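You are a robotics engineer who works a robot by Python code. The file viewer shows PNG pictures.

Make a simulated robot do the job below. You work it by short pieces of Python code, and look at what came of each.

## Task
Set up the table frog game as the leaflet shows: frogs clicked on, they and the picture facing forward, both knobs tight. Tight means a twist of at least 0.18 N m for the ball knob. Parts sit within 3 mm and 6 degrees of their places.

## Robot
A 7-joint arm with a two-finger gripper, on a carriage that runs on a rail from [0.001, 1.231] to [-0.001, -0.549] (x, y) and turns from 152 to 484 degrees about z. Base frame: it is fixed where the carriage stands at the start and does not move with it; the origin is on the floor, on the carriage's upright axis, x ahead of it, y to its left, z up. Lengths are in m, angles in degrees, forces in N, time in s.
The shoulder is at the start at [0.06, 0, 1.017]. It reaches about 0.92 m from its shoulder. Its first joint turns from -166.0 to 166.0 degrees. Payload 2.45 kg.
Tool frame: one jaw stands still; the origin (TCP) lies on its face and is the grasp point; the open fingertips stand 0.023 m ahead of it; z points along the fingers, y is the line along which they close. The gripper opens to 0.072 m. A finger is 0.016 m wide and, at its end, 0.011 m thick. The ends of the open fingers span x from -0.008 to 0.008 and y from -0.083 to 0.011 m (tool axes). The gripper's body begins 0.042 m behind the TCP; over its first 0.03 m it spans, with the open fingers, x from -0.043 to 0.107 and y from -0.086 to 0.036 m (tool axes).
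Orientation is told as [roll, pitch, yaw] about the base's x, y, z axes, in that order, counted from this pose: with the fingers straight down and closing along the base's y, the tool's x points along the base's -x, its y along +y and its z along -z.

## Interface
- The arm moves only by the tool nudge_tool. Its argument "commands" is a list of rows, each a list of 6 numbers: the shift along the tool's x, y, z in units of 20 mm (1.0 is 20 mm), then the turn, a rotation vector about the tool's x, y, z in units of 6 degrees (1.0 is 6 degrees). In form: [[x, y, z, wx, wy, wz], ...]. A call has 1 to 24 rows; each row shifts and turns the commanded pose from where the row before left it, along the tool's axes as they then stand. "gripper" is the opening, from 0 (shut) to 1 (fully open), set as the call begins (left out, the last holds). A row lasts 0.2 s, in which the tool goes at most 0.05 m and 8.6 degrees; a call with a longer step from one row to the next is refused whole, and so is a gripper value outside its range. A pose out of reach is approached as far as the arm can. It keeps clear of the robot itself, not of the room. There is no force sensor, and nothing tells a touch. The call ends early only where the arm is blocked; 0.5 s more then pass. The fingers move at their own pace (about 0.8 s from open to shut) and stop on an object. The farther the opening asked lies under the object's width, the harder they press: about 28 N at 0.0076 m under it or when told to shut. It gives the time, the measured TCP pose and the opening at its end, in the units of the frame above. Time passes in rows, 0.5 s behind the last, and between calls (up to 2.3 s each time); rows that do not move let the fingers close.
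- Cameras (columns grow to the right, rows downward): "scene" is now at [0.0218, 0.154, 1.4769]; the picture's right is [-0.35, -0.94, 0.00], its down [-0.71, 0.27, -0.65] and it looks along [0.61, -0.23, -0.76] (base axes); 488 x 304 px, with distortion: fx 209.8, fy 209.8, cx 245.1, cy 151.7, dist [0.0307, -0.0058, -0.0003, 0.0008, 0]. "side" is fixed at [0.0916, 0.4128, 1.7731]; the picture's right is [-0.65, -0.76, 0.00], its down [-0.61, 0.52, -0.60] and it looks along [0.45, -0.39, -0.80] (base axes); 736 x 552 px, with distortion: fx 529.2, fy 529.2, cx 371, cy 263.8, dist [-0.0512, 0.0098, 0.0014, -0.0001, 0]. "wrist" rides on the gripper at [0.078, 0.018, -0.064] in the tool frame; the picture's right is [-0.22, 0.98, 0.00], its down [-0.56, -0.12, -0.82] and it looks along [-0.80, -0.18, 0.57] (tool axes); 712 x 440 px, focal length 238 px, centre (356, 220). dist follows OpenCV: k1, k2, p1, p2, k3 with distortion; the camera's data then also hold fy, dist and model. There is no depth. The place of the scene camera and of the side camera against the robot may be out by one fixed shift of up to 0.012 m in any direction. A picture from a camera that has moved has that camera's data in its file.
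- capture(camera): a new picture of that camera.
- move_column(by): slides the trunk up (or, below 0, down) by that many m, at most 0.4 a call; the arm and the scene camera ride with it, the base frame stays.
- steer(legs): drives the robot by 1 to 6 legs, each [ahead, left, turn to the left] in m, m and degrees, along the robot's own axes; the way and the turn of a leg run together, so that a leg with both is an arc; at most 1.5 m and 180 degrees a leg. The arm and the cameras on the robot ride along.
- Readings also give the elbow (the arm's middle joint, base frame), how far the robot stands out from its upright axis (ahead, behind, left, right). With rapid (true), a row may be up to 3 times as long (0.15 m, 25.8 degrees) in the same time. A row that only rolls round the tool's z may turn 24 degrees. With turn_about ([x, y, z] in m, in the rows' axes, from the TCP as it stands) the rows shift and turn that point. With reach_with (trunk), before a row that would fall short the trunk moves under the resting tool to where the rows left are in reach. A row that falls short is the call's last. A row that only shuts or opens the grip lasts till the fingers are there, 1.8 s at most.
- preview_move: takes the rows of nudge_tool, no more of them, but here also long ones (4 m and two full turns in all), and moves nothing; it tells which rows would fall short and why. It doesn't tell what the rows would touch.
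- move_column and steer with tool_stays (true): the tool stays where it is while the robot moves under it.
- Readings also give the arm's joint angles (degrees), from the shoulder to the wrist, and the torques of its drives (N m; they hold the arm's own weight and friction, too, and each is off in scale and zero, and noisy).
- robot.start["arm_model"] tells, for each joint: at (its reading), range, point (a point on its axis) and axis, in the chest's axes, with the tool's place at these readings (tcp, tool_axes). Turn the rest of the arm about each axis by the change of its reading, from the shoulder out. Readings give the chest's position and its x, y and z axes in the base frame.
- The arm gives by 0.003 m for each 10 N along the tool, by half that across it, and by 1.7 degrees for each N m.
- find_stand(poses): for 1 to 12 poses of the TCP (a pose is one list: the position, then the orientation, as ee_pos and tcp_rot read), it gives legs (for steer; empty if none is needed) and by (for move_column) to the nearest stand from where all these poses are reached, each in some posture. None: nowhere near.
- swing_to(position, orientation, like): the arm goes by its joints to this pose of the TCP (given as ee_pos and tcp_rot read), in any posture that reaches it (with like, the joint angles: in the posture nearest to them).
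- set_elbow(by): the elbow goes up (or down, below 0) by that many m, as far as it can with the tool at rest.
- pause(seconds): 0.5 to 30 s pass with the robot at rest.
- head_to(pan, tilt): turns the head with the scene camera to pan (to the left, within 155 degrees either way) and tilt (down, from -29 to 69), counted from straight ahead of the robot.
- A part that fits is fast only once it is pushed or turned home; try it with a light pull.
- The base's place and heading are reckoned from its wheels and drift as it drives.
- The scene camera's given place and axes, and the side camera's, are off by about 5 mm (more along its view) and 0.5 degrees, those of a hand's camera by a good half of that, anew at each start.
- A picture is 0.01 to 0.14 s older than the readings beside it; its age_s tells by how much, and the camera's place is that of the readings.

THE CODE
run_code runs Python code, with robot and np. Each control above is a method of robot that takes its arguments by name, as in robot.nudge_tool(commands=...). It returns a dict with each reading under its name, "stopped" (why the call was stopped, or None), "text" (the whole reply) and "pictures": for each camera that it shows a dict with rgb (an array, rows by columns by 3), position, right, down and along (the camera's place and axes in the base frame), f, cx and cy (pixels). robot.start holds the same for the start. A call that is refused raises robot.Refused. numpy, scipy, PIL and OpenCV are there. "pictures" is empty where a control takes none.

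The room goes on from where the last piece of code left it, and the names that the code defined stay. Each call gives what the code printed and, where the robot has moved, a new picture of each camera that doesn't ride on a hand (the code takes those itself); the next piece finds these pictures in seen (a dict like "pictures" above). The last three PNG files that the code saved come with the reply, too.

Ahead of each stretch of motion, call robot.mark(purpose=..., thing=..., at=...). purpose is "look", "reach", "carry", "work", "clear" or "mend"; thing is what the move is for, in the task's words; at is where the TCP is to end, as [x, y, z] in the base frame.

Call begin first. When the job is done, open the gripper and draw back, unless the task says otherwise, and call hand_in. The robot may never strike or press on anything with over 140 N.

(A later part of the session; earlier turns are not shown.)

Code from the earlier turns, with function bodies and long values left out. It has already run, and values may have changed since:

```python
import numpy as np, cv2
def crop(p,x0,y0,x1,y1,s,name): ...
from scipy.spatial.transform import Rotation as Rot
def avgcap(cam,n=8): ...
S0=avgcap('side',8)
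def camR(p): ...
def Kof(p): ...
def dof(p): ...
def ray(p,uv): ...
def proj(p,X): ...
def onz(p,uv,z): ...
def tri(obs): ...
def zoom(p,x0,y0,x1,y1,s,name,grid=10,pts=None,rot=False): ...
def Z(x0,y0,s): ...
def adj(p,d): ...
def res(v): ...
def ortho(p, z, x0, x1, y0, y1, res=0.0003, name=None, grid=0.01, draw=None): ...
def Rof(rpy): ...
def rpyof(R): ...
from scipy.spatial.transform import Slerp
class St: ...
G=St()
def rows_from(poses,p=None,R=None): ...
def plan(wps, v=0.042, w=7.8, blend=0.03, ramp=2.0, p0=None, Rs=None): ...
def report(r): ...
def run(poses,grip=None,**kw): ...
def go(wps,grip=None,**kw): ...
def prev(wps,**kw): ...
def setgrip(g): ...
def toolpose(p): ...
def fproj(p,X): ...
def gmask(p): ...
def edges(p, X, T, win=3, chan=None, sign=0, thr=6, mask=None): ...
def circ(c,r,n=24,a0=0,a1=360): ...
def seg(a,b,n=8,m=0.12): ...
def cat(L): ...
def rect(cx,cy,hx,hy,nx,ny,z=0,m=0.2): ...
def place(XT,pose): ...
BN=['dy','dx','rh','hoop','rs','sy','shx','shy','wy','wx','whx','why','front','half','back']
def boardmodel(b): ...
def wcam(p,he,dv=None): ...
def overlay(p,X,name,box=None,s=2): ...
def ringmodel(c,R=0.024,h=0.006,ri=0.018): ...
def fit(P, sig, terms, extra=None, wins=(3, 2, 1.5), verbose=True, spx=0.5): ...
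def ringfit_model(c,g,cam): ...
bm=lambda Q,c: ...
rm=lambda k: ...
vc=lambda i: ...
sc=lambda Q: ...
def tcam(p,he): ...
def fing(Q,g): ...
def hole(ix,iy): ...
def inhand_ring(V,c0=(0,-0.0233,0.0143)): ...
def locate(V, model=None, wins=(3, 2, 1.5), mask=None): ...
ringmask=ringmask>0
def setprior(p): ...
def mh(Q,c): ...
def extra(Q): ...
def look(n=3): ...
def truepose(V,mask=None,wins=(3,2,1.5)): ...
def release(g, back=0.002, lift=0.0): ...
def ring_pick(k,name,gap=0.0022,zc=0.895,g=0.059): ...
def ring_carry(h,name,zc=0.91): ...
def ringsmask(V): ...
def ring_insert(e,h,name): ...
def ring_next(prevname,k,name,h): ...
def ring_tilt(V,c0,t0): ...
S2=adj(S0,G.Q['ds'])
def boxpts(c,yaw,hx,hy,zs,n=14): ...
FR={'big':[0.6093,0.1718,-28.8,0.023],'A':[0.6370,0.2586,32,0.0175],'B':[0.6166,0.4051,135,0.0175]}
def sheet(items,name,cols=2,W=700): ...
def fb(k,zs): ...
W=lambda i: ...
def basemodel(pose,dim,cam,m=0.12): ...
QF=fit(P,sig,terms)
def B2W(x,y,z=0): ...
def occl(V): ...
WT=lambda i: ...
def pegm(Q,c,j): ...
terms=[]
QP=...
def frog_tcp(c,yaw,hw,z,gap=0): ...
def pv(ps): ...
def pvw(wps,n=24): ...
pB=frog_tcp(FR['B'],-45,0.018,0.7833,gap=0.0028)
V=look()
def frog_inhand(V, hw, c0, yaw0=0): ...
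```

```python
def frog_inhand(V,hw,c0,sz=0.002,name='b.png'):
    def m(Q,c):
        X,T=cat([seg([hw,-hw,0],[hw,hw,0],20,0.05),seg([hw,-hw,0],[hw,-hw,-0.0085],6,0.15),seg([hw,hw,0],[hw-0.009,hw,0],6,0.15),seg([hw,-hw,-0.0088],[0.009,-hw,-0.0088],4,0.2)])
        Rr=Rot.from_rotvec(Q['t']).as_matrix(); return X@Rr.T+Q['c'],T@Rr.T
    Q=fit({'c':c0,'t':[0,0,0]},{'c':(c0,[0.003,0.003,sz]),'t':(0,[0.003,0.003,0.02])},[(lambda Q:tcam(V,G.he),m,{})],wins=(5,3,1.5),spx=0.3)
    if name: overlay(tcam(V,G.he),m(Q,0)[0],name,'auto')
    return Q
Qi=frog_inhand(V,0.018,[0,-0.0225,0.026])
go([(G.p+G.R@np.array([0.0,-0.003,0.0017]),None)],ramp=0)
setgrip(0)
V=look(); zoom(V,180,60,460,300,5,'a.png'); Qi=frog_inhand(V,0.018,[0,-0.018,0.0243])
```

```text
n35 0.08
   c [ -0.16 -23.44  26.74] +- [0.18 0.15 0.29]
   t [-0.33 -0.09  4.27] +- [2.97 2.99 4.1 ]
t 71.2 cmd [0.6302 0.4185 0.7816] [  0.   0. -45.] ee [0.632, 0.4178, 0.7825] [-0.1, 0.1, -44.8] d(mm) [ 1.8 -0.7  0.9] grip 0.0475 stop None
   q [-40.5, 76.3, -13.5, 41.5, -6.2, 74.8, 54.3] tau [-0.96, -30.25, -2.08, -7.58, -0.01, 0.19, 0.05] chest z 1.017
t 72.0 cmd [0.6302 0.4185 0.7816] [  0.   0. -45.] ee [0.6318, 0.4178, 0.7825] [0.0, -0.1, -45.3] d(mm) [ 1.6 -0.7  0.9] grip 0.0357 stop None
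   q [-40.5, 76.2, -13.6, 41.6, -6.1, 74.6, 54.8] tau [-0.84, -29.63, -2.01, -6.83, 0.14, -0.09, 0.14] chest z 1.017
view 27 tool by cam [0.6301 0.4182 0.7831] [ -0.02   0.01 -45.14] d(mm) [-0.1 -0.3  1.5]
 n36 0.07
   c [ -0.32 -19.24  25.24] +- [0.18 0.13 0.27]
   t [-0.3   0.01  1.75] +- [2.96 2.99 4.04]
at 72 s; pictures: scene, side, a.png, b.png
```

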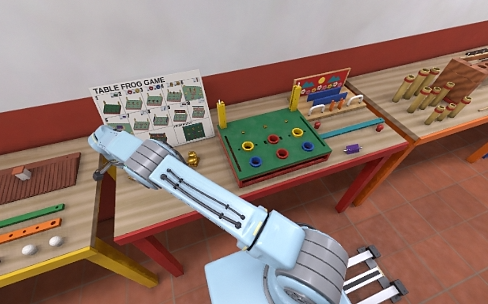

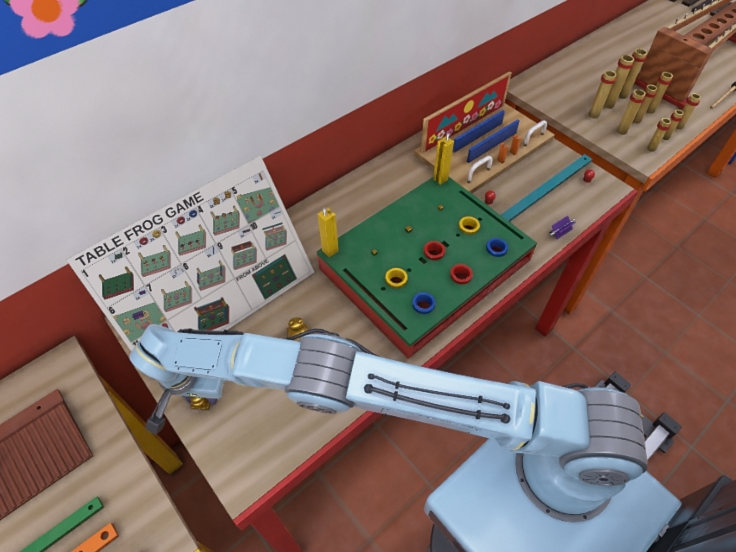

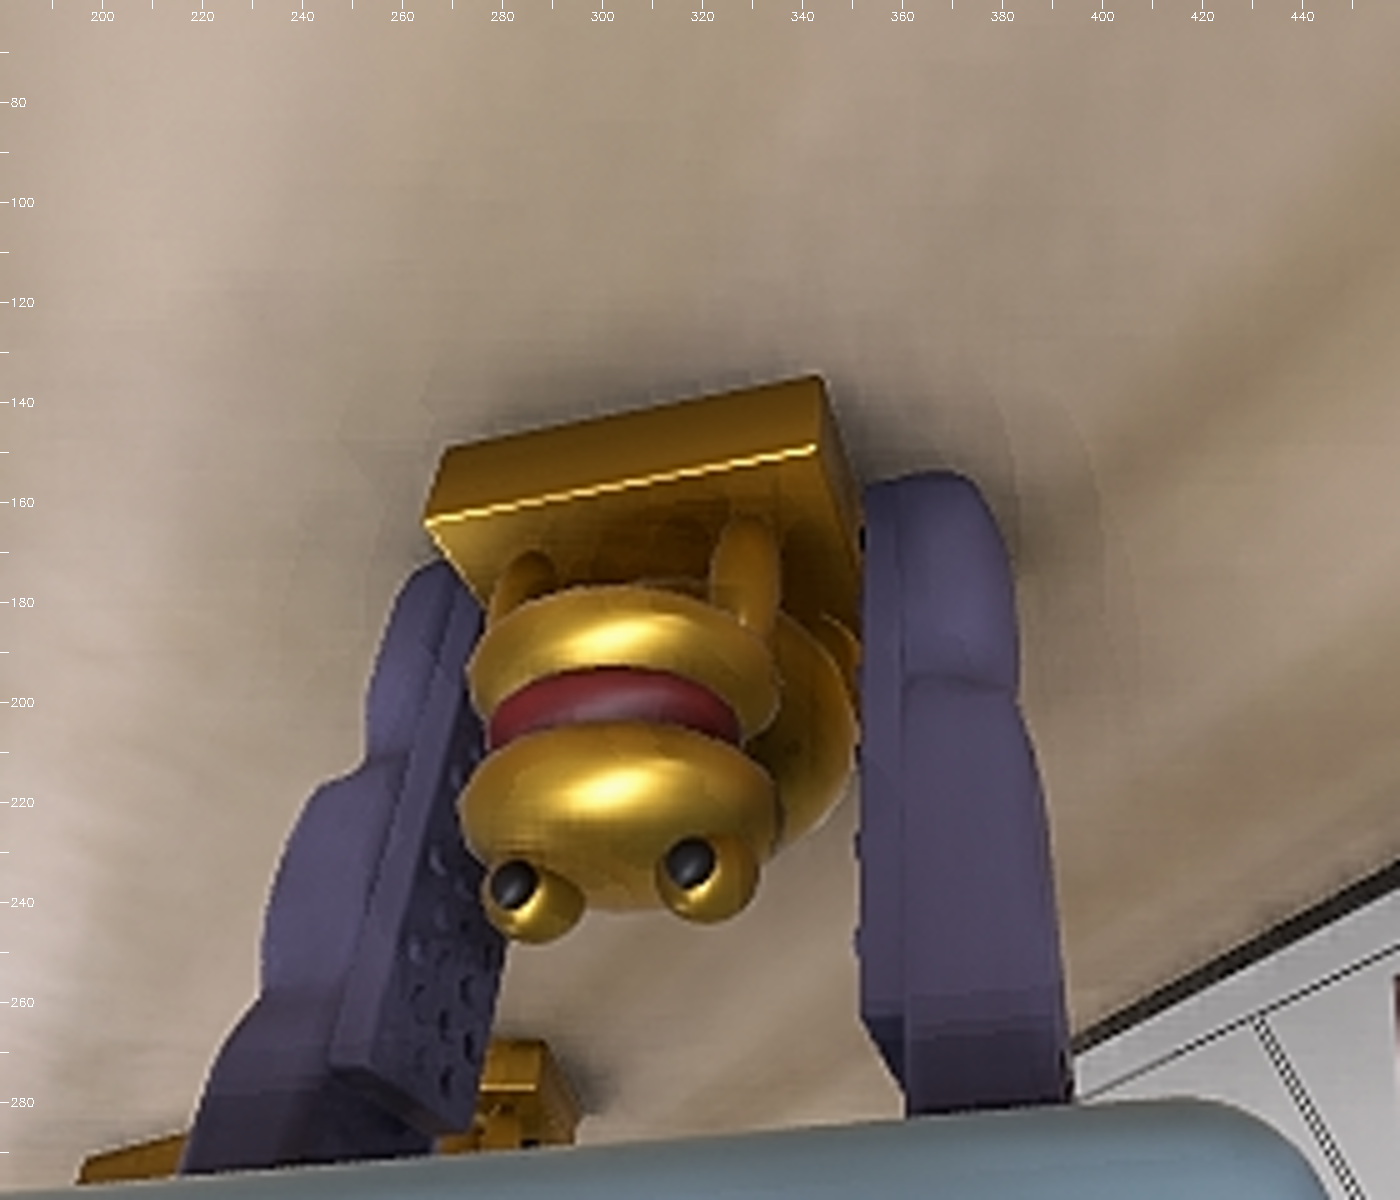

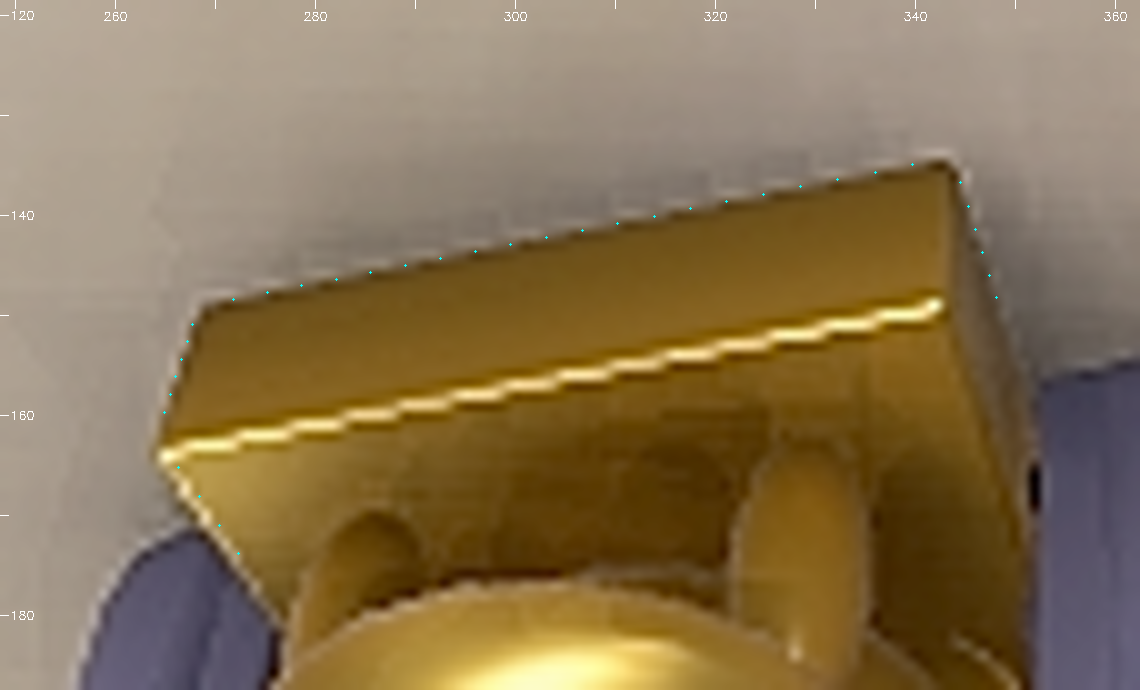

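```python
cF=np.array([0.0006,-0.0188,0.0242]); yawB=np.degrees(G.bp[3])
def peg(j): return B2W(0.085,0.105*j)
def tcp_for(pt,c,R): return np.array(pt)-R@c
Rg=Rof([0,0,yawB]); tg=tcp_for(peg(-1)+[0,0,0.0115],cF,Rg)
robot.mark(purpose='carry',thing='small frog',at=list(tg))
go([([G.p[0]-0.005,G.p[1]-0.005,0.89],None),([0.585,0.03,0.905],[0,0,-15]),([tg[0],tg[1],0.905],Rg),(tg,Rg)],blend=0.05)
def polymask(pts):
    m=np.zeros((440,712),np.uint8); cv2.fillPoly(m,[np.int32(pts)],1); return m>0
frogmask=polymask([[235,140],[350,115],[355,275],[235,275]])
V=look(); t,R=truepose(V,frogmask|ringsmask(V)); Qi=frog_inhand(V,0.018,[0,-0.019,0.025]); print('frog-peg',((t+R@cF-peg(-1))*1e3).round(2))
overlay(wcam(V,G.he,np.r_[t-V['cmd'][0],Rot.from_matrix(R@V['cmd'][1].T).as_rotvec()]),place(boardmodel(G.b),G.bp)[0],'a.png')
```

```text
t 76.8 cmd [ 0.6369 -0.2573  0.8641] [ 0.   0.  -0.1] ee [0.6382, -0.2576, 0.8628] [0.0, 0.2, -0.4] d(mm) [ 1.3 -0.3 -1.3] grip 0.0357 stop None
   q [24.1, 55.4, 0.1, 72.9, -16.5, 60.7, -39.9] tau [-0.51, -29.67, -1.22, -7.51, -0.04, -0.13, 0.11] chest z 1.017
view 28 tool by cam [ 0.6389 -0.2584  0.8641] [ 0.07  0.15 -0.17] d(mm) [ 2.  -1.1 -0. ]
 n10 0.09
   v [ 0.03 -0.48 -0.08  0.14  0.56  0.56] +- [0.97 1.21 1.09 2.94 2.66 2.74]
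true tool [ 0.6382 -0.2583  0.8635] [ 0.03  0.14 -0.18] err vs cmd mm [ 1.34 -1.05 -0.61]
 n35 0.09
   c [ -0.21 -19.16  25.05] +- [0.19 0.14 0.29]
   t [-0.23  0.03 -3.02] +- [2.97 2.99 4.17]
frog-peg [ 1.25 -1.04 10.88]
at 77 s; pictures: scene, side, b.png, a.png
```

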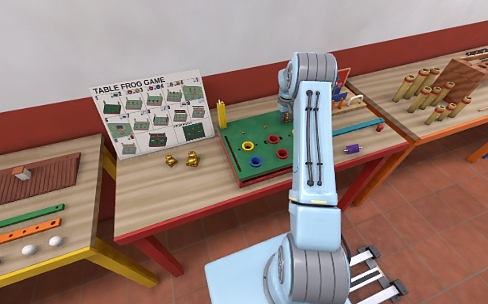

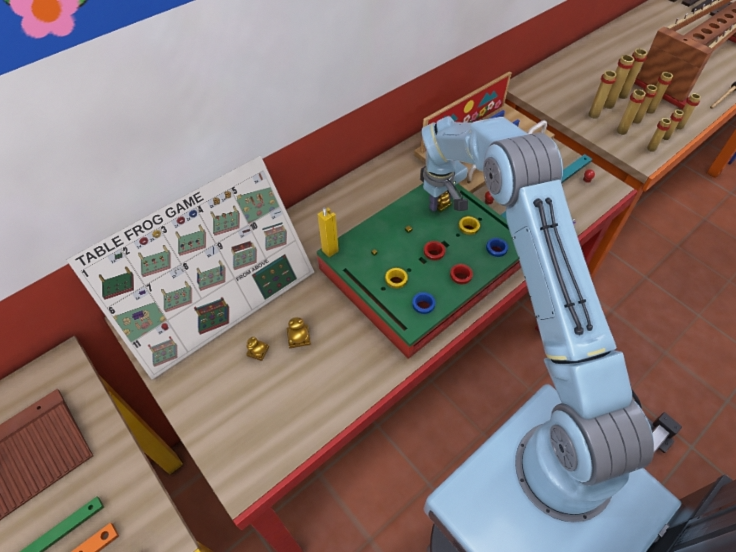

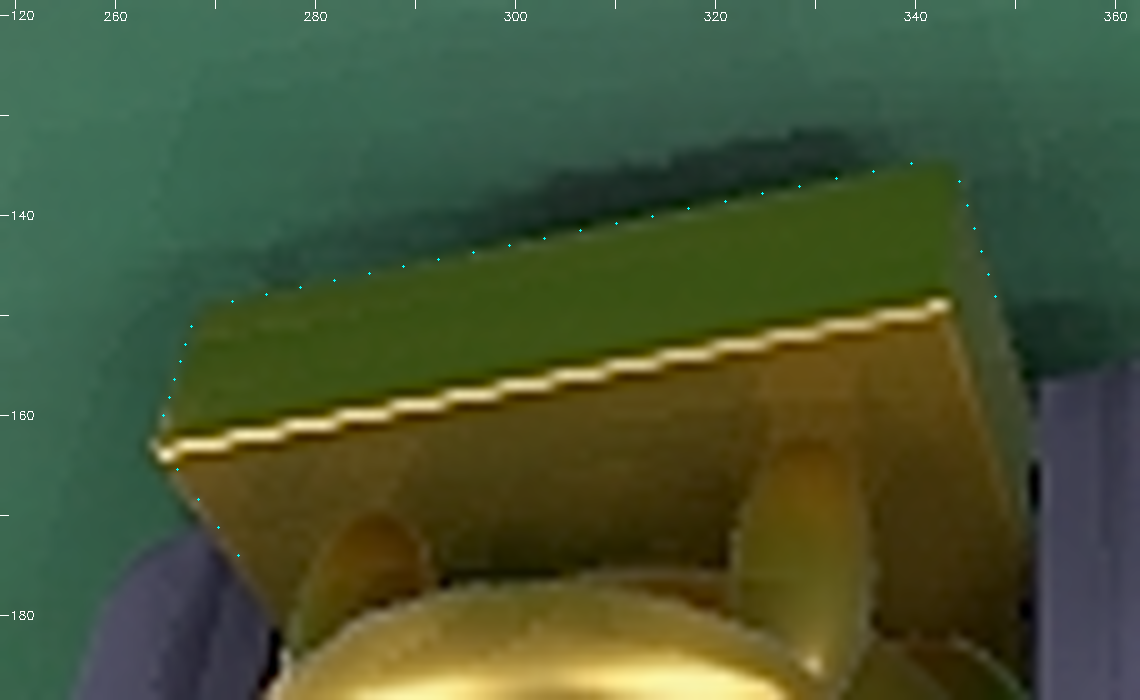

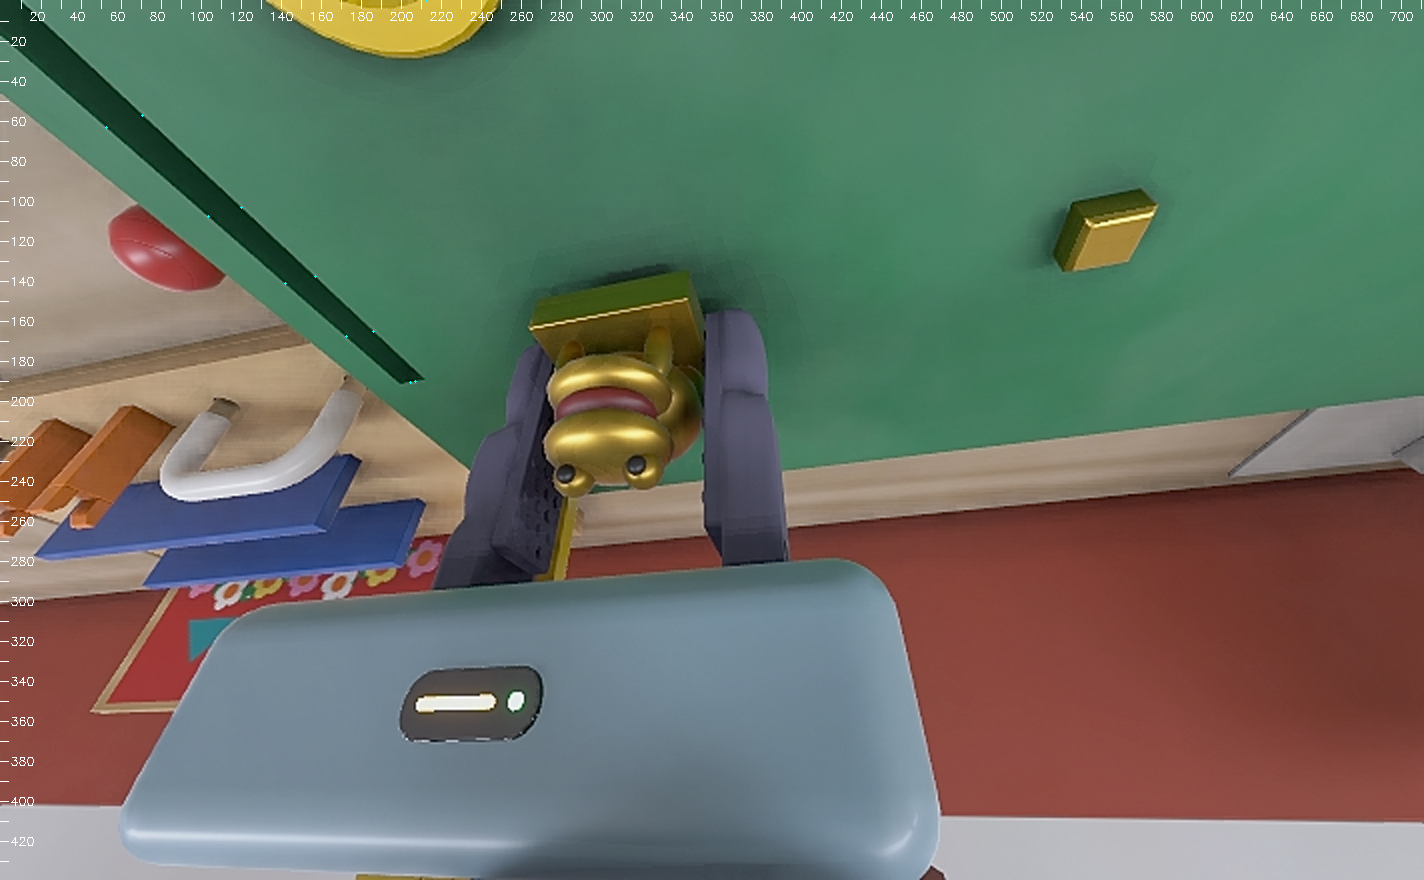

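```python
def outline(o):
    half,back=o
    return place(cat([seg([-0.13,half,0],[0.13,half,0],26,0.01),seg([-0.13,-half,0],[0.13,-half,0],26,0.01),seg([back,-0.15,0],[back,0.15,0],30,0.01)]),G.bp)
terms=[]
for i in G.tp:
    c=WT(i); terms.append(((lambda c:lambda Q:c)(c),lambda Q,c:outline(Q['o']),dict(mask=gmask(G.views[i])|occl(G.views[i]),chan=[-1,1,0],name=str(i))))
QO=fit({'o':[0.2,0.175]},{'o':([0.2,0.175],0.002)},terms)
G.o=QO['o']; G.freepegs=[0,1]; G.walls=[]
def slotsdense():
    d=dict(zip(BN,G.b)); L=[]
    for y in(-1,1):
        if y in G.walls: continue
        L+=rect(d['wx'],y*d['wy'],d['whx'],d['why'],24,5,m=0.03)[0::2]+rect(d['wx'],y*d['wy'],d['whx'],d['why'],24,5,m=0.25)[1::2]
    return place(cat(L),G.bp) if L else None
G.rgs={}
def truepose(V,mask=None,wins=(3,2,1.5),name=None,extra_terms=(),sp=0.0015):
    m=gmask(V) if mask is None else gmask(V)|mask; cf=lambda Q:wcam(V,G.he,Q['v']); c0=wcam(V,G.he)
    XT=place(boardmodel(G.b),G.bp); SD=slotsdense(); OL=outline(G.o)
    terms=[(cf,lambda Q,c:XT,dict(chan=[0,1,0],mask=m,name='holes')),(cf,lambda Q,c:OL,dict(chan=[-1,1,0],mask=m,name='outl',w=0.7))]
    if SD is not None: terms.append((cf,lambda Q,c:SD,dict(chan=[0,1,0],mask=m,name='slots',w=0.7)))
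    for j in G.freepegs:
        PG=pegm(QP,c0,j); terms.append((cf,(lambda PG:lambda Q,c:PG)(PG),dict(mask=m,name='peg%d'%j,w=0.8)))
    for XTe,o in extra_terms: terms.append((cf,(lambda PG:lambda Q,c:PG)(XTe),dict(mask=m,**o)))
    Q=fit({'v':np.zeros(6)},{'v':(0,[sp]*3+[.0025]*3)},terms,wins=wins); c=cf(Q); t,R=c['tool']; V['true']=c
    print('true tool',t.round(4),rpyof(R).round(2),'err vs cmd mm',((t-G.p)*1e3).round(2))
    if name: overlay(c,np.vstack([tm[1](Q,c)[0] for tm in terms]),name)
    return t,R
t,R=truepose(V,frogmask|ringsmask(V),name='a.png'); e=t+R@cF-peg(-1); print('frog-peg',(e*1e3).round(2))
```

```text
4 n39 0.08 | 5 n37 0.09 | 6 n26 0.11 | 8 n46 0.11 | 9 n29 0.21 | 11 n35 0.21 | 14 n32 0.12 | 16 n34 0.17 | 19 n39 0.06 | 20 n35 0.06 | 22 n36 0.06 | 25 n32 0.07
   o [200.14 175.11] +- [0.03 0.15]
holes n10 0.05 | outl n31 0.07 | slots n26 0.08 | peg0 n31 0.09 | peg1 n0 0.00
   v [ 0.23 -0.56 -0.11  0.49  1.12  0.11] +- [0.12 0.13 0.06 1.22 1.21 1.27]
true tool [ 0.6384 -0.2584  0.8635] [ 0.05  0.17 -0.2 ] err vs cmd mm [ 1.54 -1.14 -0.64]
frog-peg [ 1.43 -1.11 10.84]
at 77 s; pictures: a.png
```

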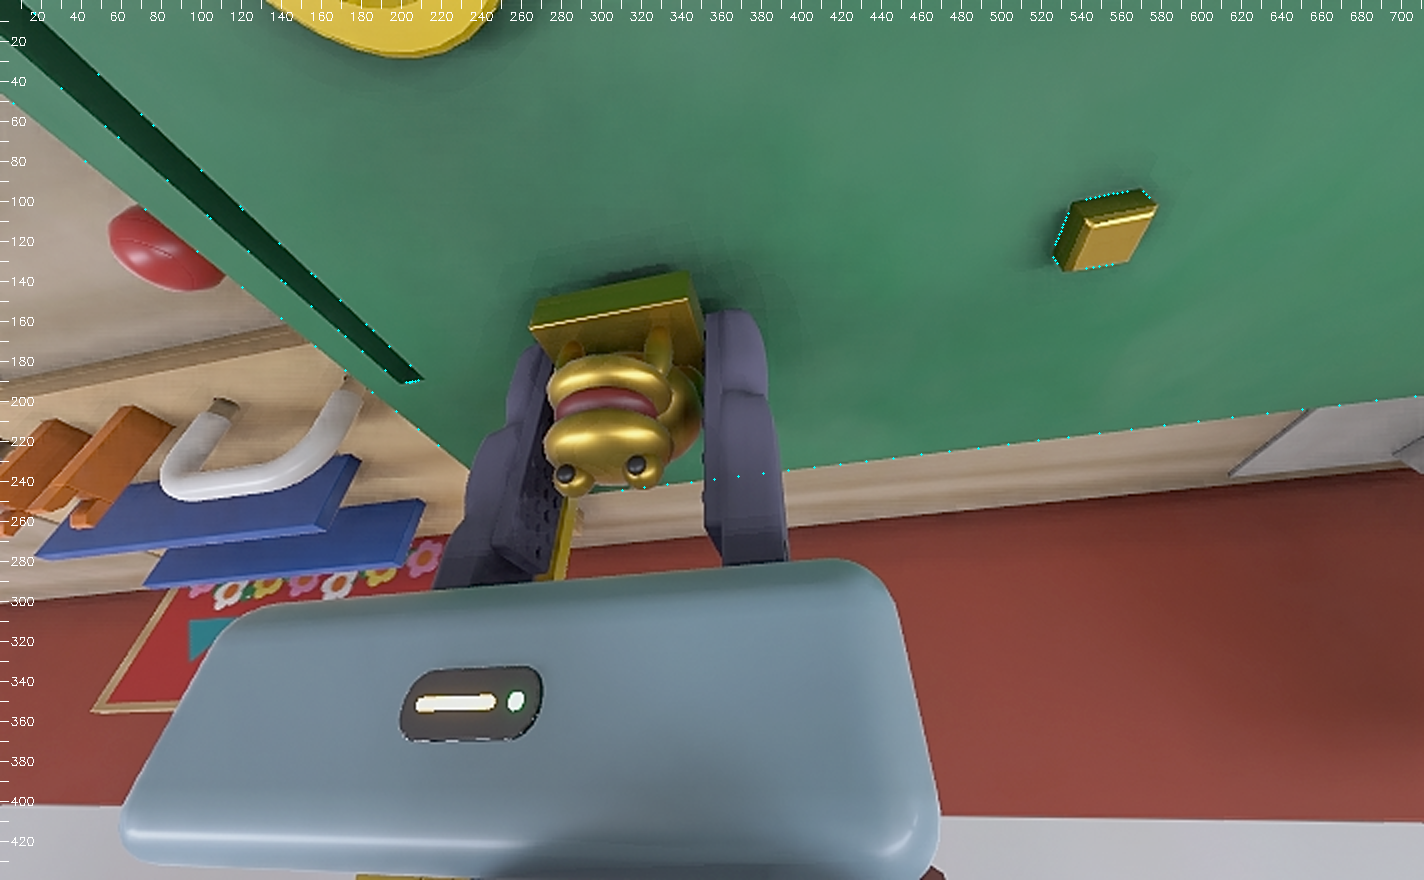

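```python
def step(d,n=2,R=None):
    p0=G.p.copy(); R1=G.R.copy() if R is None else R; sl=Slerp([0,1],Rot.from_matrix(np.array([G.R,R1])))
    return run([(p0+np.array(d)*(i+1)/n,sl((i+1)/n).as_matrix()) for i in range(n)])
def frog_err(j,c):
    V=look(); t,R=truepose(V,frogmask|ringsmask(V)|placedmask(V)); e=t+R@c-peg(j); print('frog-peg',(e*1e3).round(2)); return e
G.boxes=[]
def placedmask(V):
    m=np.zeros((440,712),np.uint8); c=wcam(V,G.he)
    for (x,y,hx,hy,z0,z1) in G.boxes:
        g=np.array([[x+a*hx,y+b*hy,z] for a in np.linspace(-1,1,7) for b in np.linspace(-1,1,7) for z in(z0,z1)]); X=place((g,g),G.bp)[0]
        X=X[((X-c['position'])@c['along'])>0.008]
        if len(X)>2: cv2.fillConvexPoly(m,cv2.convexHull(np.int32(np.clip(fproj(c,X),-3000,3000))),1)
    return cv2.dilate(m,np.ones((7,7)))>0
step([-e[0],-e[1],0.0090-e[2]],2)
e=frog_err(-1,cF)
if np.abs(e[:2]).max()<0.0007:
    robot.mark(purpose='work',thing='small frog',at=list(G.p-[0,0,0.009]))
    step([-0.5*e[0],-0.5*e[1],-0.005],4); e=frog_err(-1,cF); V=G.views[-1]; Qi=frog_inhand(V,0.018,[0,-0.019,0.025])
```

```text
t 77.5 cmd [ 0.6355 -0.2561  0.8623] [ 0.   0.  -0.1] ee [0.6361, -0.2554, 0.8633] [0.0, 0.2, -0.4] d(mm) [0.6 0.7 1. ] grip 0.0357 stop None
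   q [24.1, 55.1, 0.2, 73.7, -16.3, 60.0, -39.7] tau [-0.25, -29.22, -0.61, -7.42, -0.08, -0.1, 0.05] chest z 1.017
view 29 tool by cam [ 0.6359 -0.2569  0.8629] [-0.09  0.15 -0.21] d(mm) [ 0.4 -0.7  0.7]
holes n11 0.08 | outl n32 0.07 | slots n26 0.08 | peg0 n31 0.11 | peg1 n0 0.00
   v [ 0.32 -0.93 -0.06  1.29  0.92 -0.94] +- [0.12 0.13 0.06 1.16 1.18 1.27]
true tool [ 0.6362 -0.2571  0.8629] [ 0.05  0.16 -0.28] err vs cmd mm [ 0.72 -0.93  0.62]
frog-peg [-0.83  0.21 10.26]
at 78 s; pictures: scene, side
```

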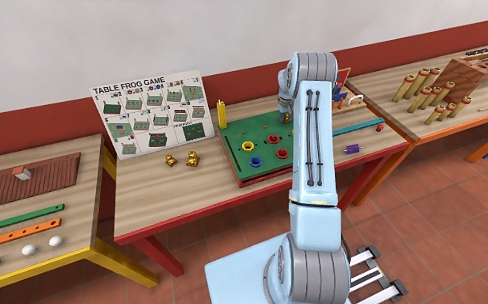

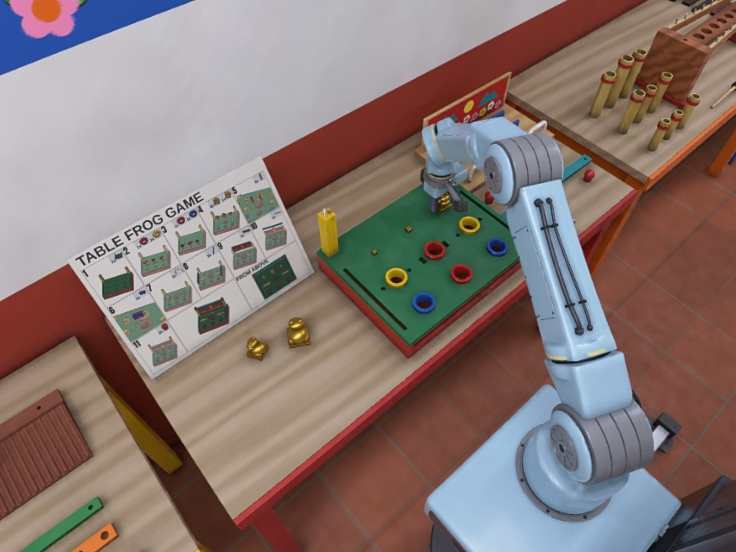

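```python
robot.mark(purpose='work',thing='small frog',at=list(G.p-[0,0,0.010]))
step([0.0002,-0.0001,-0.0055],4); e=frog_err(-1,cF); V=G.views[-1]; Qi=frog_inhand(V,0.018,[0,-0.019,0.025])
```

```text
t 78.6 cmd [ 0.6357 -0.2562  0.8568] [ 0.   0.  -0.1] ee [0.6372, -0.2567, 0.857] [0.0, 0.2, -0.4] d(mm) [ 1.5 -0.5  0.2] grip 0.0357 stop None
   q [24.0, 55.6, 0.1, 73.7, -16.2, 59.5, -39.4] tau [-0.44, -28.7, -0.23, -7.96, 0.02, -0.01, 0.05] chest z 1.017
view 30 tool by cam [ 0.6363 -0.2568  0.8584] [-0.14  0.03 -0.2 ] d(mm) [ 0.6 -0.6  1.6]
holes n10 0.07 | outl n30 0.05 | slots n26 0.08 | peg0 n31 0.10 | peg1 n0 0.00
   v [ 0.07 -0.27 -0.26  0.57  1.65 -0.29] +- [0.12 0.13 0.06 1.17 1.17 1.3 ]
true tool [ 0.6366 -0.2569  0.8573] [-0.01  0.16 -0.23] err vs cmd mm [ 0.94 -0.68  0.5 ]
frog-peg [-0.41  0.33  4.66]
 n30 0.15
   c [ -1.31 -19.99  28.49] +- [0.22 0.17 0.36]
   t [-0.32 -0.16  0.2 ] +- [2.97 2.99 5.61]
at 79 s; pictures: scene, side, b.png
```

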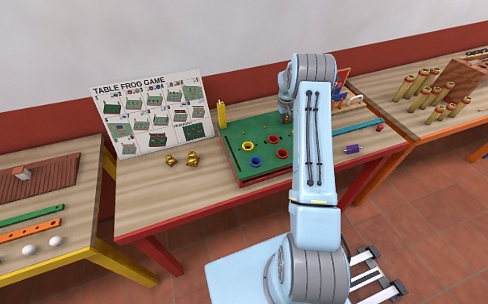

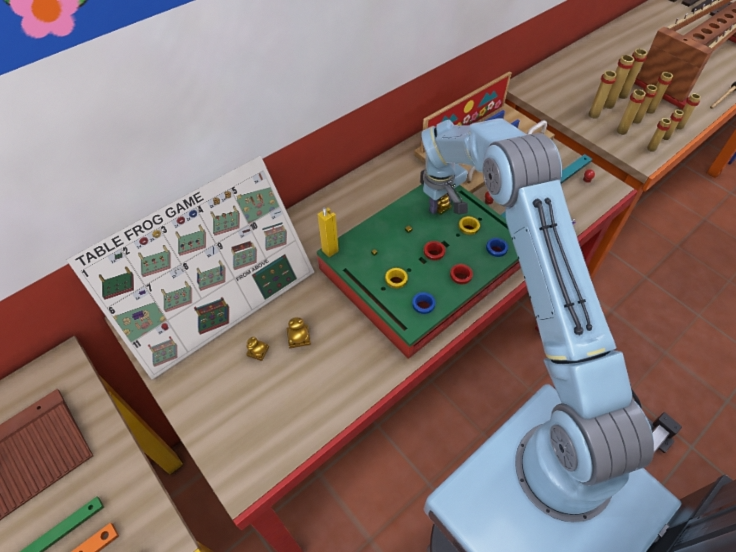

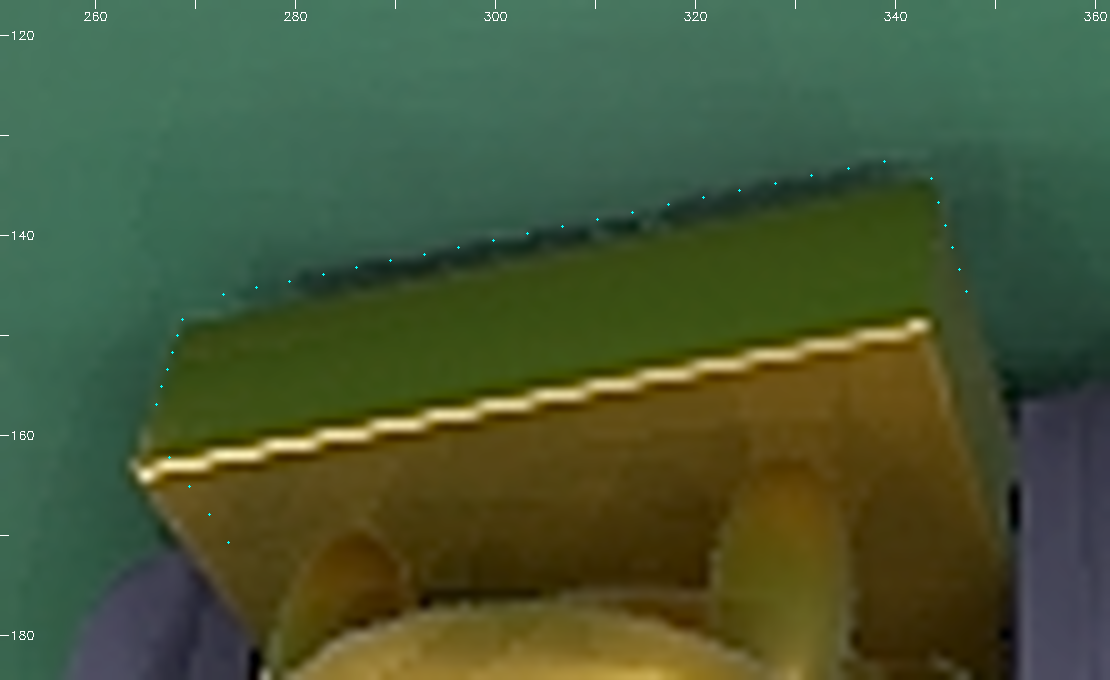

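```python
step([0.0002,0,-0.0047-0.0045],5); e=frog_err(-1,cF); V=G.views[-1]; zoom(V,240,110,380,260,8,'a.png')
```

```text
t 79.7 cmd [ 0.6359 -0.2562  0.8476] [ 0.   0.  -0.1] ee [0.6375, -0.257, 0.8536] [-0.1, 0.1, -0.4] d(mm) [ 1.6 -0.8  6. ] grip 0.0357 stop None
   q [24.0, 56.0, 0.1, 73.6, -16.1, 58.9, -39.2] tau [-2.35, -21.48, 0.11, -4.02, 0.19, 0.47, 0.16] chest z 1.0172
view 31 tool by cam [ 0.6364 -0.2561  0.8548] [-0.2   0.05 -0.15] d(mm) [0.5 0.1 7.2]
holes n10 0.07 | outl n30 0.06 | slots n25 0.06 | peg0 n31 0.09 | peg1 n0 0.00
   v [-0.08 -0.77  0.4   0.12  0.82 -0.64] +- [0.12 0.13 0.06 1.15 1.17 1.34]
true tool [ 0.6367 -0.2573  0.8533] [-0.08  0.09 -0.24] err vs cmd mm [ 0.78 -1.02  5.71]
frog-peg [-0.33 -0.04  0.69]
at 80 s; pictures: scene, side, a.png
```

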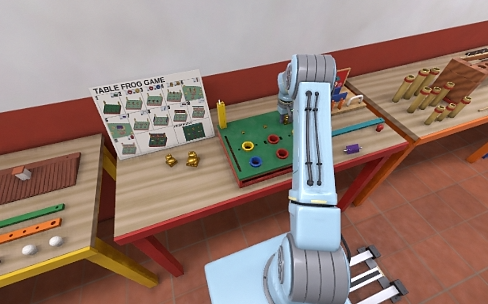

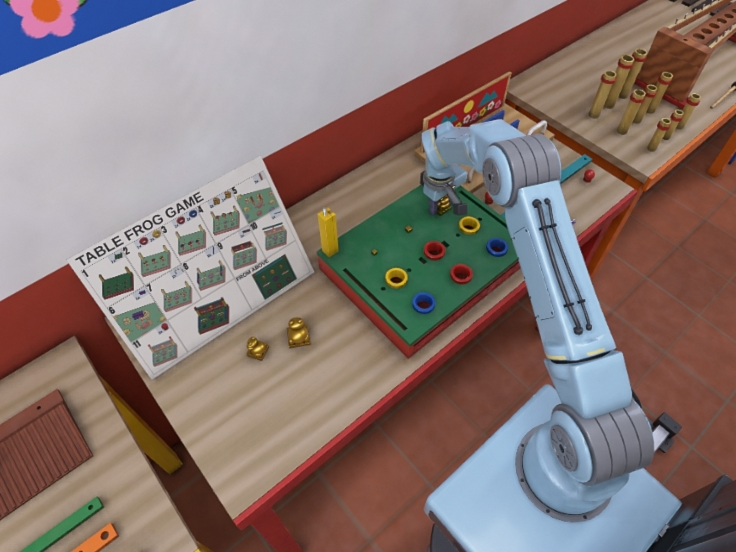

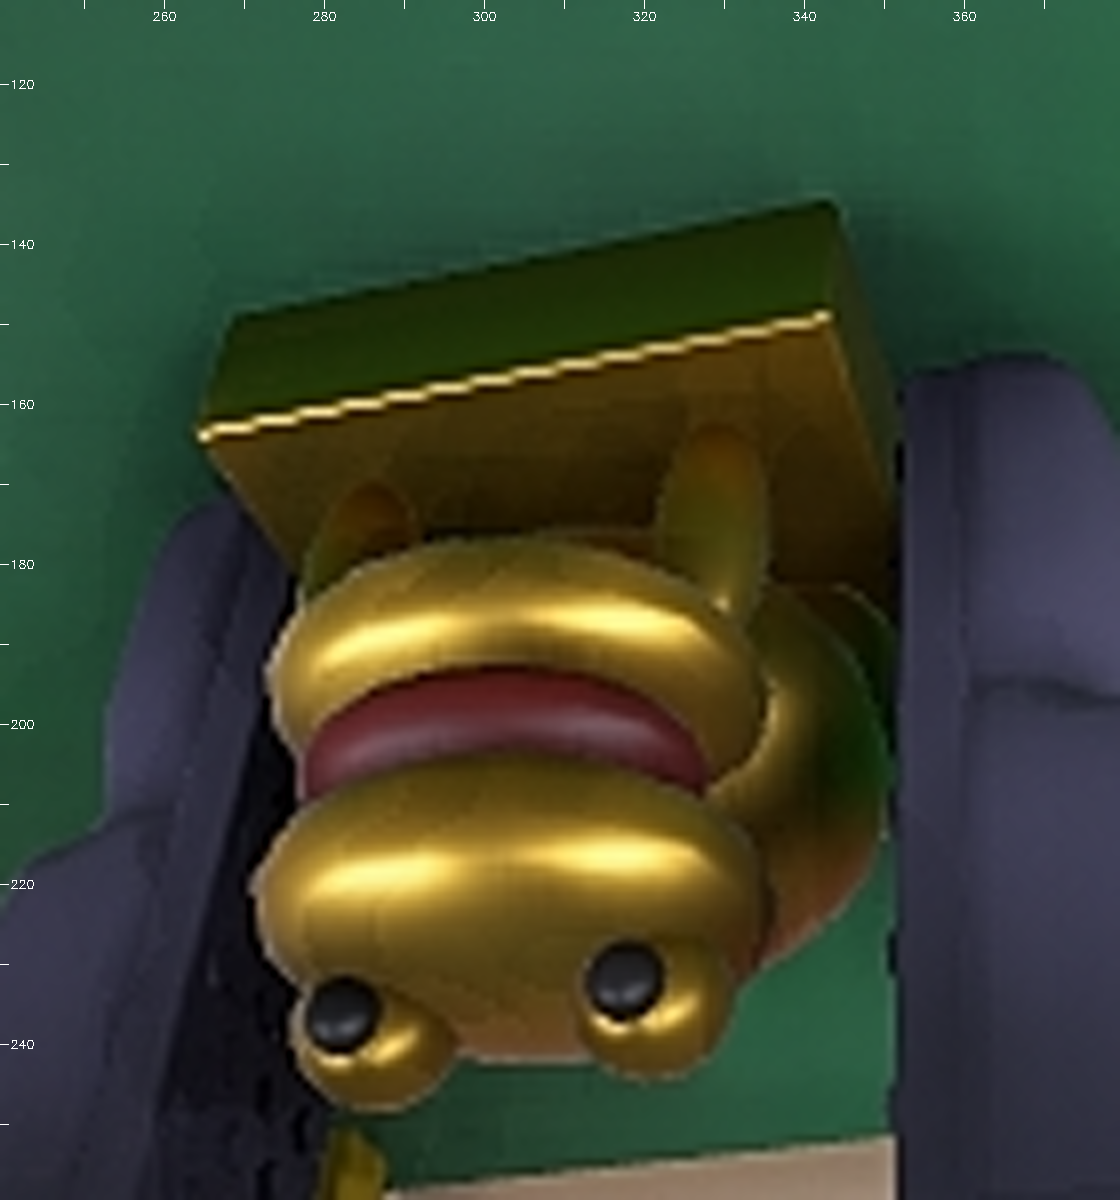

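```python
step([0,0,-0.003],2); e1=frog_err(-1,cF)
zc_=G.views[-1]['true']['tool'][0][2]
step([0,0,zc_+0.0016-G.p[2]],3); e2=frog_err(-1,cF); V=G.views[-1]; zoom(V,240,110,380,260,8,'a.png')
```

```text
t 80.2 cmd [ 0.6359 -0.2562  0.8446] [ 0.   0.  -0.1] ee [0.6375, -0.257, 0.8535] [-0.2, 0.0, -0.2] d(mm) [ 1.6 -0.8  8.9] grip 0.0357 stop None
   q [24.0, 56.1, 0.1, 73.6, -16.1, 58.8, -39.2] tau [-0.49, -18.19, -0.33, -3.39, 0.04, 0.07, 0.06] chest z 1.0157
view 32 tool by cam [ 0.6363 -0.2561  0.8548] [-0.25  0.02 -0.15] d(mm) [ 0.5  0.2 10.2]
holes n10 0.06 | outl n30 0.09 | slots n25 0.06 | peg0 n31 0.14 | peg1 n0 0.00
   v [-0.05 -0.81  1.    0.14  0.82 -1.03] +- [0.12 0.13 0.06 1.16 1.17 1.34]
true tool [ 0.6367 -0.2573  0.8532] [-0.13  0.05 -0.2 ] err vs cmd mm [ 0.79 -1.04  8.66]
frog-peg [-0.3  -0.08  0.66]
t 81.3 cmd [ 0.6359 -0.2562  0.8548] [ 0.   0.  -0.1] ee [0.636, -0.2574, 0.8557] [-0.1, 0.0, -0.3] d(mm) [ 0.1 -1.2  0.9] grip 0.0357 stop None
   q [24.0, 55.7, 0.2, 73.9, -16.0, 58.9, -39.3] tau [-0.45, -28.14, -0.25, -6.72, -0.11, 0.33, 0.15] chest z 1.017
view 33 tool by cam [ 0.6367 -0.2554  0.8553] [-0.09  0.09 -0.15] d(mm) [0.8 0.8 0.5]
holes n10 0.05 | outl n30 0.07 | slots n25 0.07 | peg0 n31 0.07 | peg1 n0 0.00
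   v [ 0.25 -0.67 -1.88  0.02  1.28 -1.  ] +- [0.12 0.13 0.06 1.16 1.17 1.34]
true tool [ 0.6365 -0.257   0.8535] [-0.06  0.1  -0.23] err vs cmd mm [ 0.61 -0.79 -1.33]
frog-peg [-0.5   0.2   0.91]
at 81 s; pictures: scene, side, a.png
```

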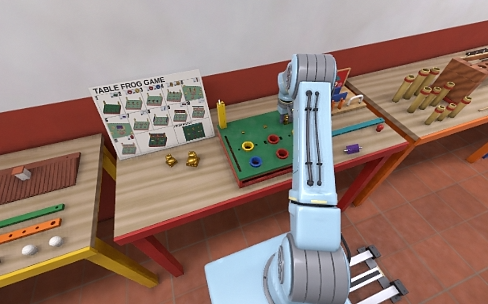

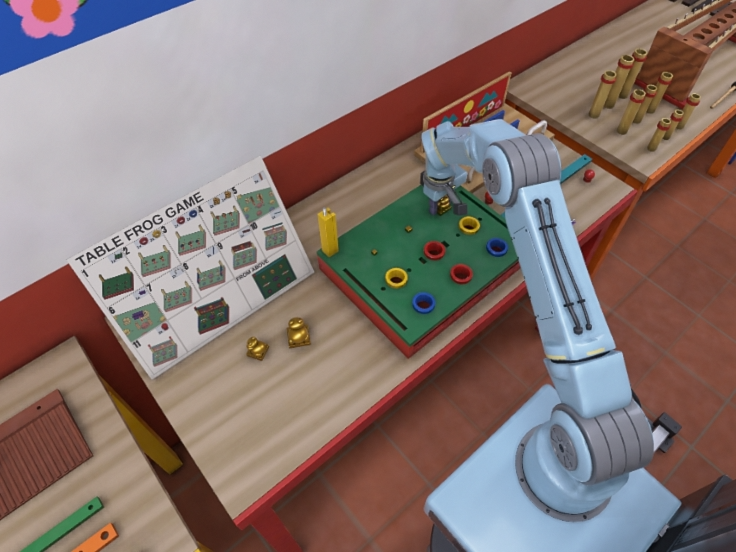

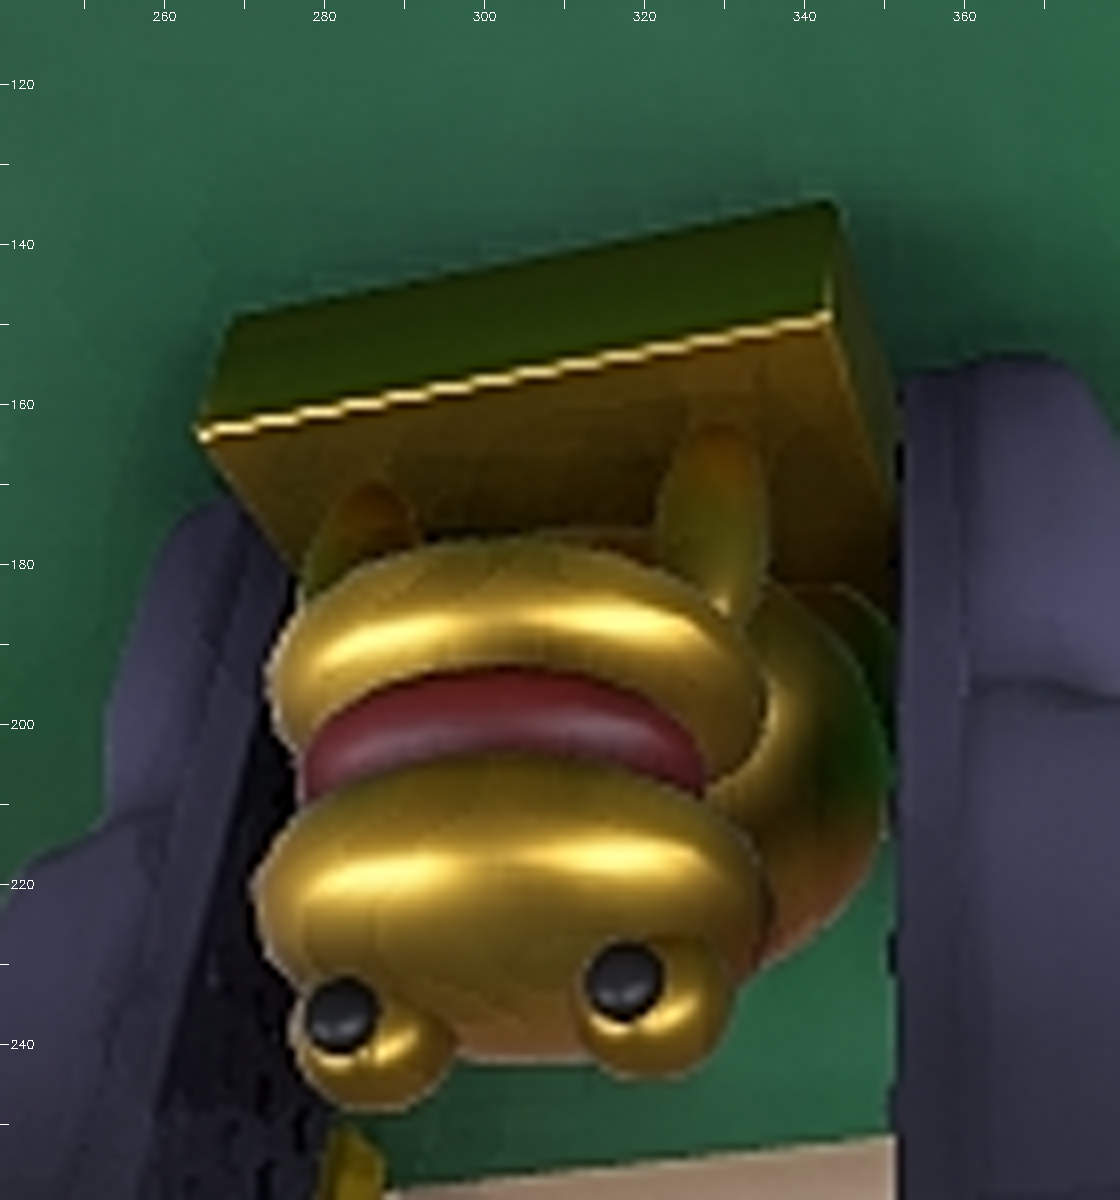

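```python
am=robot.start['arm_model']
def FK(q,chest):
    R=np.eye(3); t=np.zeros(3)
    for i in range(7):
        Ri=Rot.from_rotvec(np.array(am['axis'][i])/np.linalg.norm(am['axis'][i])*np.radians(q[i]-am['at'][i])).as_matrix(); pt_=np.array(am['point'][i])
        t=t+R@(pt_-Ri@pt_); R=R@Ri
    return R@np.array(am['tcp'])+t+np.array(chest), R@np.array(am['tool_axes']).T
for p,R_,r in G.log[-7:]: print(p.round(4),FK(r['joint angles'],r['chest position'])[0].round(4),r['ee_pos'],r['joint torques'][1],r['joint torques'][3])
def flow(A,B,box):
    x0,y0,x1,y1=box; a=cv2.cvtColor(A['rgb'][y0:y1,x0:x1],cv2.COLOR_RGB2GRAY).astype(np.float32); b=cv2.cvtColor(B['rgb'][y0:y1,x0:x1],cv2.COLOR_RGB2GRAY).astype(np.float32)
    _,M=cv2.findTransformECC(a,b,np.eye(2,3,dtype=np.float32),cv2.MOTION_TRANSLATION); return M[:,2].round(2)
for a,b in[(30,31),(31,32),(32,33)]:
    A,B=G.views[a],G.views[b]; print(a,b,'peg',flow(A,B,(510,90,590,160)),'posts',flow(A,B,(0,215,70,275)),'hoop',flow(A,B,(75,205,150,265)),'leaflet',flow(A,B,(600,225,700,255)),'frog',flow(A,B,(275,160,345,245)))
```

```text
[0.6302 0.4185 0.7816] [0.6318 0.419  0.7839] [0.6318, 0.4178, 0.7825] -29.63 -6.83
[ 0.6369 -0.2573  0.8641] [ 0.6387 -0.2578  0.8635] [0.6382, -0.2576, 0.8628] -29.67 -7.51
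[ 0.6355 -0.2561  0.8623] [ 0.6369 -0.2562  0.863 ] [0.6361, -0.2554, 0.8633] -29.22 -7.42
[ 0.6357 -0.2562  0.8568] [ 0.6369 -0.256   0.8575] [0.6372, -0.2567, 0.857] -28.7 -7.96
[ 0.6359 -0.2562  0.8476] [ 0.6374 -0.2565  0.8537] [0.6375, -0.257, 0.8536] -21.48 -4.02
[ 0.6359 -0.2562  0.8446] [ 0.6368 -0.2573  0.8511] [0.6375, -0.257, 0.8535] -18.19 -3.39
[ 0.6359 -0.2562  0.8548] [ 0.6367 -0.255   0.8554] [0.636, -0.2574, 0.8557] -28.14 -6.72
30 31 peg [5.93 5.86] posts [-2.44  2.81] hoop [-2.31  3.8 ] leaflet [2.95 2.41] frog [-0.07  0.02]
31 32 peg [0.1  0.28] posts [ 0.2  -0.29] hoop [ 0.1  -0.27] leaflet [0.16 0.21] frog [-0.01  0.08]
32 33 peg [-1.33 -0.16] posts [-0.    0.44] hoop [-0.02  0.32] leaflet [-0.82 -0.24] frog [-0.01 -0.02]
at 81 s; pictures: none, as the robot has not moved
```

```python
for p,R_,r in G.log[-6:]: print(r['clock'],r['chest position'],r['chest axes'],r['robot x, y, heading'],r['elbow'])
rr=robot.capture(camera='wrist'); print(rr['text'],rr['pictures']['wrist']['age_s'])
e=frog_err(-1,cF)
A,B=G.views[-2],G.views[-1]; print('peg',flow(A,B,(510,90,590,160)),'posts',flow(A,B,(0,215,70,275)))
```

```text
76.8 [0.0004, 0.0004, 1.017] [[1.0, 0.0, -0.0002], [0.0, 1.0, 0.0001], [0.0002, -0.0001, 1.0]] [0.0005, -0.0001, -0.2] [0.3844, -0.146, 1.217]
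77.5 [0.0003, 0.0004, 1.017] [[1.0, 0.0, -0.0001], [0.0, 1.0, 0.0001], [0.0001, -0.0001, 1.0]] [0.0005, -0.0001, -0.2] [0.3855, -0.1465, 1.2183]
78.6 [0.0003, 0.0004, 1.017] [[1.0, 0.0, -0.0001], [0.0, 1.0, 0.0001], [0.0001, -0.0001, 1.0]] [0.0005, -0.0001, -0.2] [0.3858, -0.1429, 1.214]
79.7 [-0.0001, 0.0005, 1.0172] [[1.0, -0.0001, 0.0003], [0.0001, 1.0, 0.0], [-0.0003, 0.0, 1.0]] [0.0005, -0.0001, -0.2] [0.3903, -0.144, 1.2155]
80.2 [-0.0006, -0.0002, 1.0157] [[1.0, 0.0, 0.0007], [0.0, 1.0, -0.0002], [-0.0007, 0.0002, 1.0]] [0.0005, -0.0001, -0.2] [0.3903, -0.144, 1.2155]
81.3 [-0.0003, 0.0006, 1.017] [[1.0, 0.0, -0.0002], [0.0, 1.0, 0.0001], [0.0002, -0.0001, 1.0]] [0.0005, -0.0001, -0.2] [0.3848, -0.1461, 1.2145]
taken 0.052
view 34 tool by cam [ 0.6367 -0.2554  0.8553] [-0.09  0.09 -0.15] d(mm) [0.8 0.8 0.5]
holes n10 0.05 | outl n30 0.07 | slots n25 0.07 | peg0 n31 0.07 | peg1 n0 0.00
   v [ 0.25 -0.66 -1.88  0.    1.31 -1.02] +- [0.12 0.13 0.06 1.16 1.17 1.34]
true tool [ 0.6365 -0.257   0.8535] [-0.06  0.1  -0.23] err vs cmd mm [ 0.62 -0.79 -1.33]
frog-peg [-0.5  0.2  0.9]
peg [-0.   -0.01] posts [-0.01 -0.  ]
at 81 s; pictures: none, as the robot has not moved
```

```python
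step([0,0,0.002],2); e=frog_err(-1,cF)
A,B=G.views[-2],G.views[-1]; print('peg',flow(A,B,(510,90,590,160)),'posts',flow(A,B,(0,215,70,275)),'frog',flow(A,B,(275,160,345,245)))
```

```text
t 81.8 cmd [ 0.6359 -0.2562  0.8568] [ 0.   0.  -0.1] ee [0.6375, -0.2571, 0.8572] [-0.1, 0.1, -0.3] d(mm) [ 1.6 -0.9  0.4] grip 0.0357 stop None
   q [24.1, 55.6, 0.2, 73.7, -16.1, 59.4, -39.5] tau [-0.73, -29.34, -0.6, -7.55, -0.07, 0.06, 0.07] chest z 1.0171
view 35 tool by cam [ 0.6368 -0.2557  0.8573] [-0.07  0.21 -0.17] d(mm) [0.9 0.5 0.5]
holes n10 0.05 | outl n30 0.07 | slots n26 0.09 | peg0 n31 0.09 | peg1 n0 0.00
   v [-0.54 -0.55 -0.23  1.54  1.14 -1.05] +- [0.12 0.13 0.06 1.17 1.18 1.32]
true tool [ 0.6364 -0.2569  0.8569] [ 0.04  0.16 -0.24] err vs cmd mm [ 0.49 -0.68  0.13]
frog-peg [-0.66  0.35  4.33]
peg [-4.83 -5.05] posts [ 2.02 -2.26] frog [ 0.01 -0.01]
at 82 s; pictures: scene, side
```

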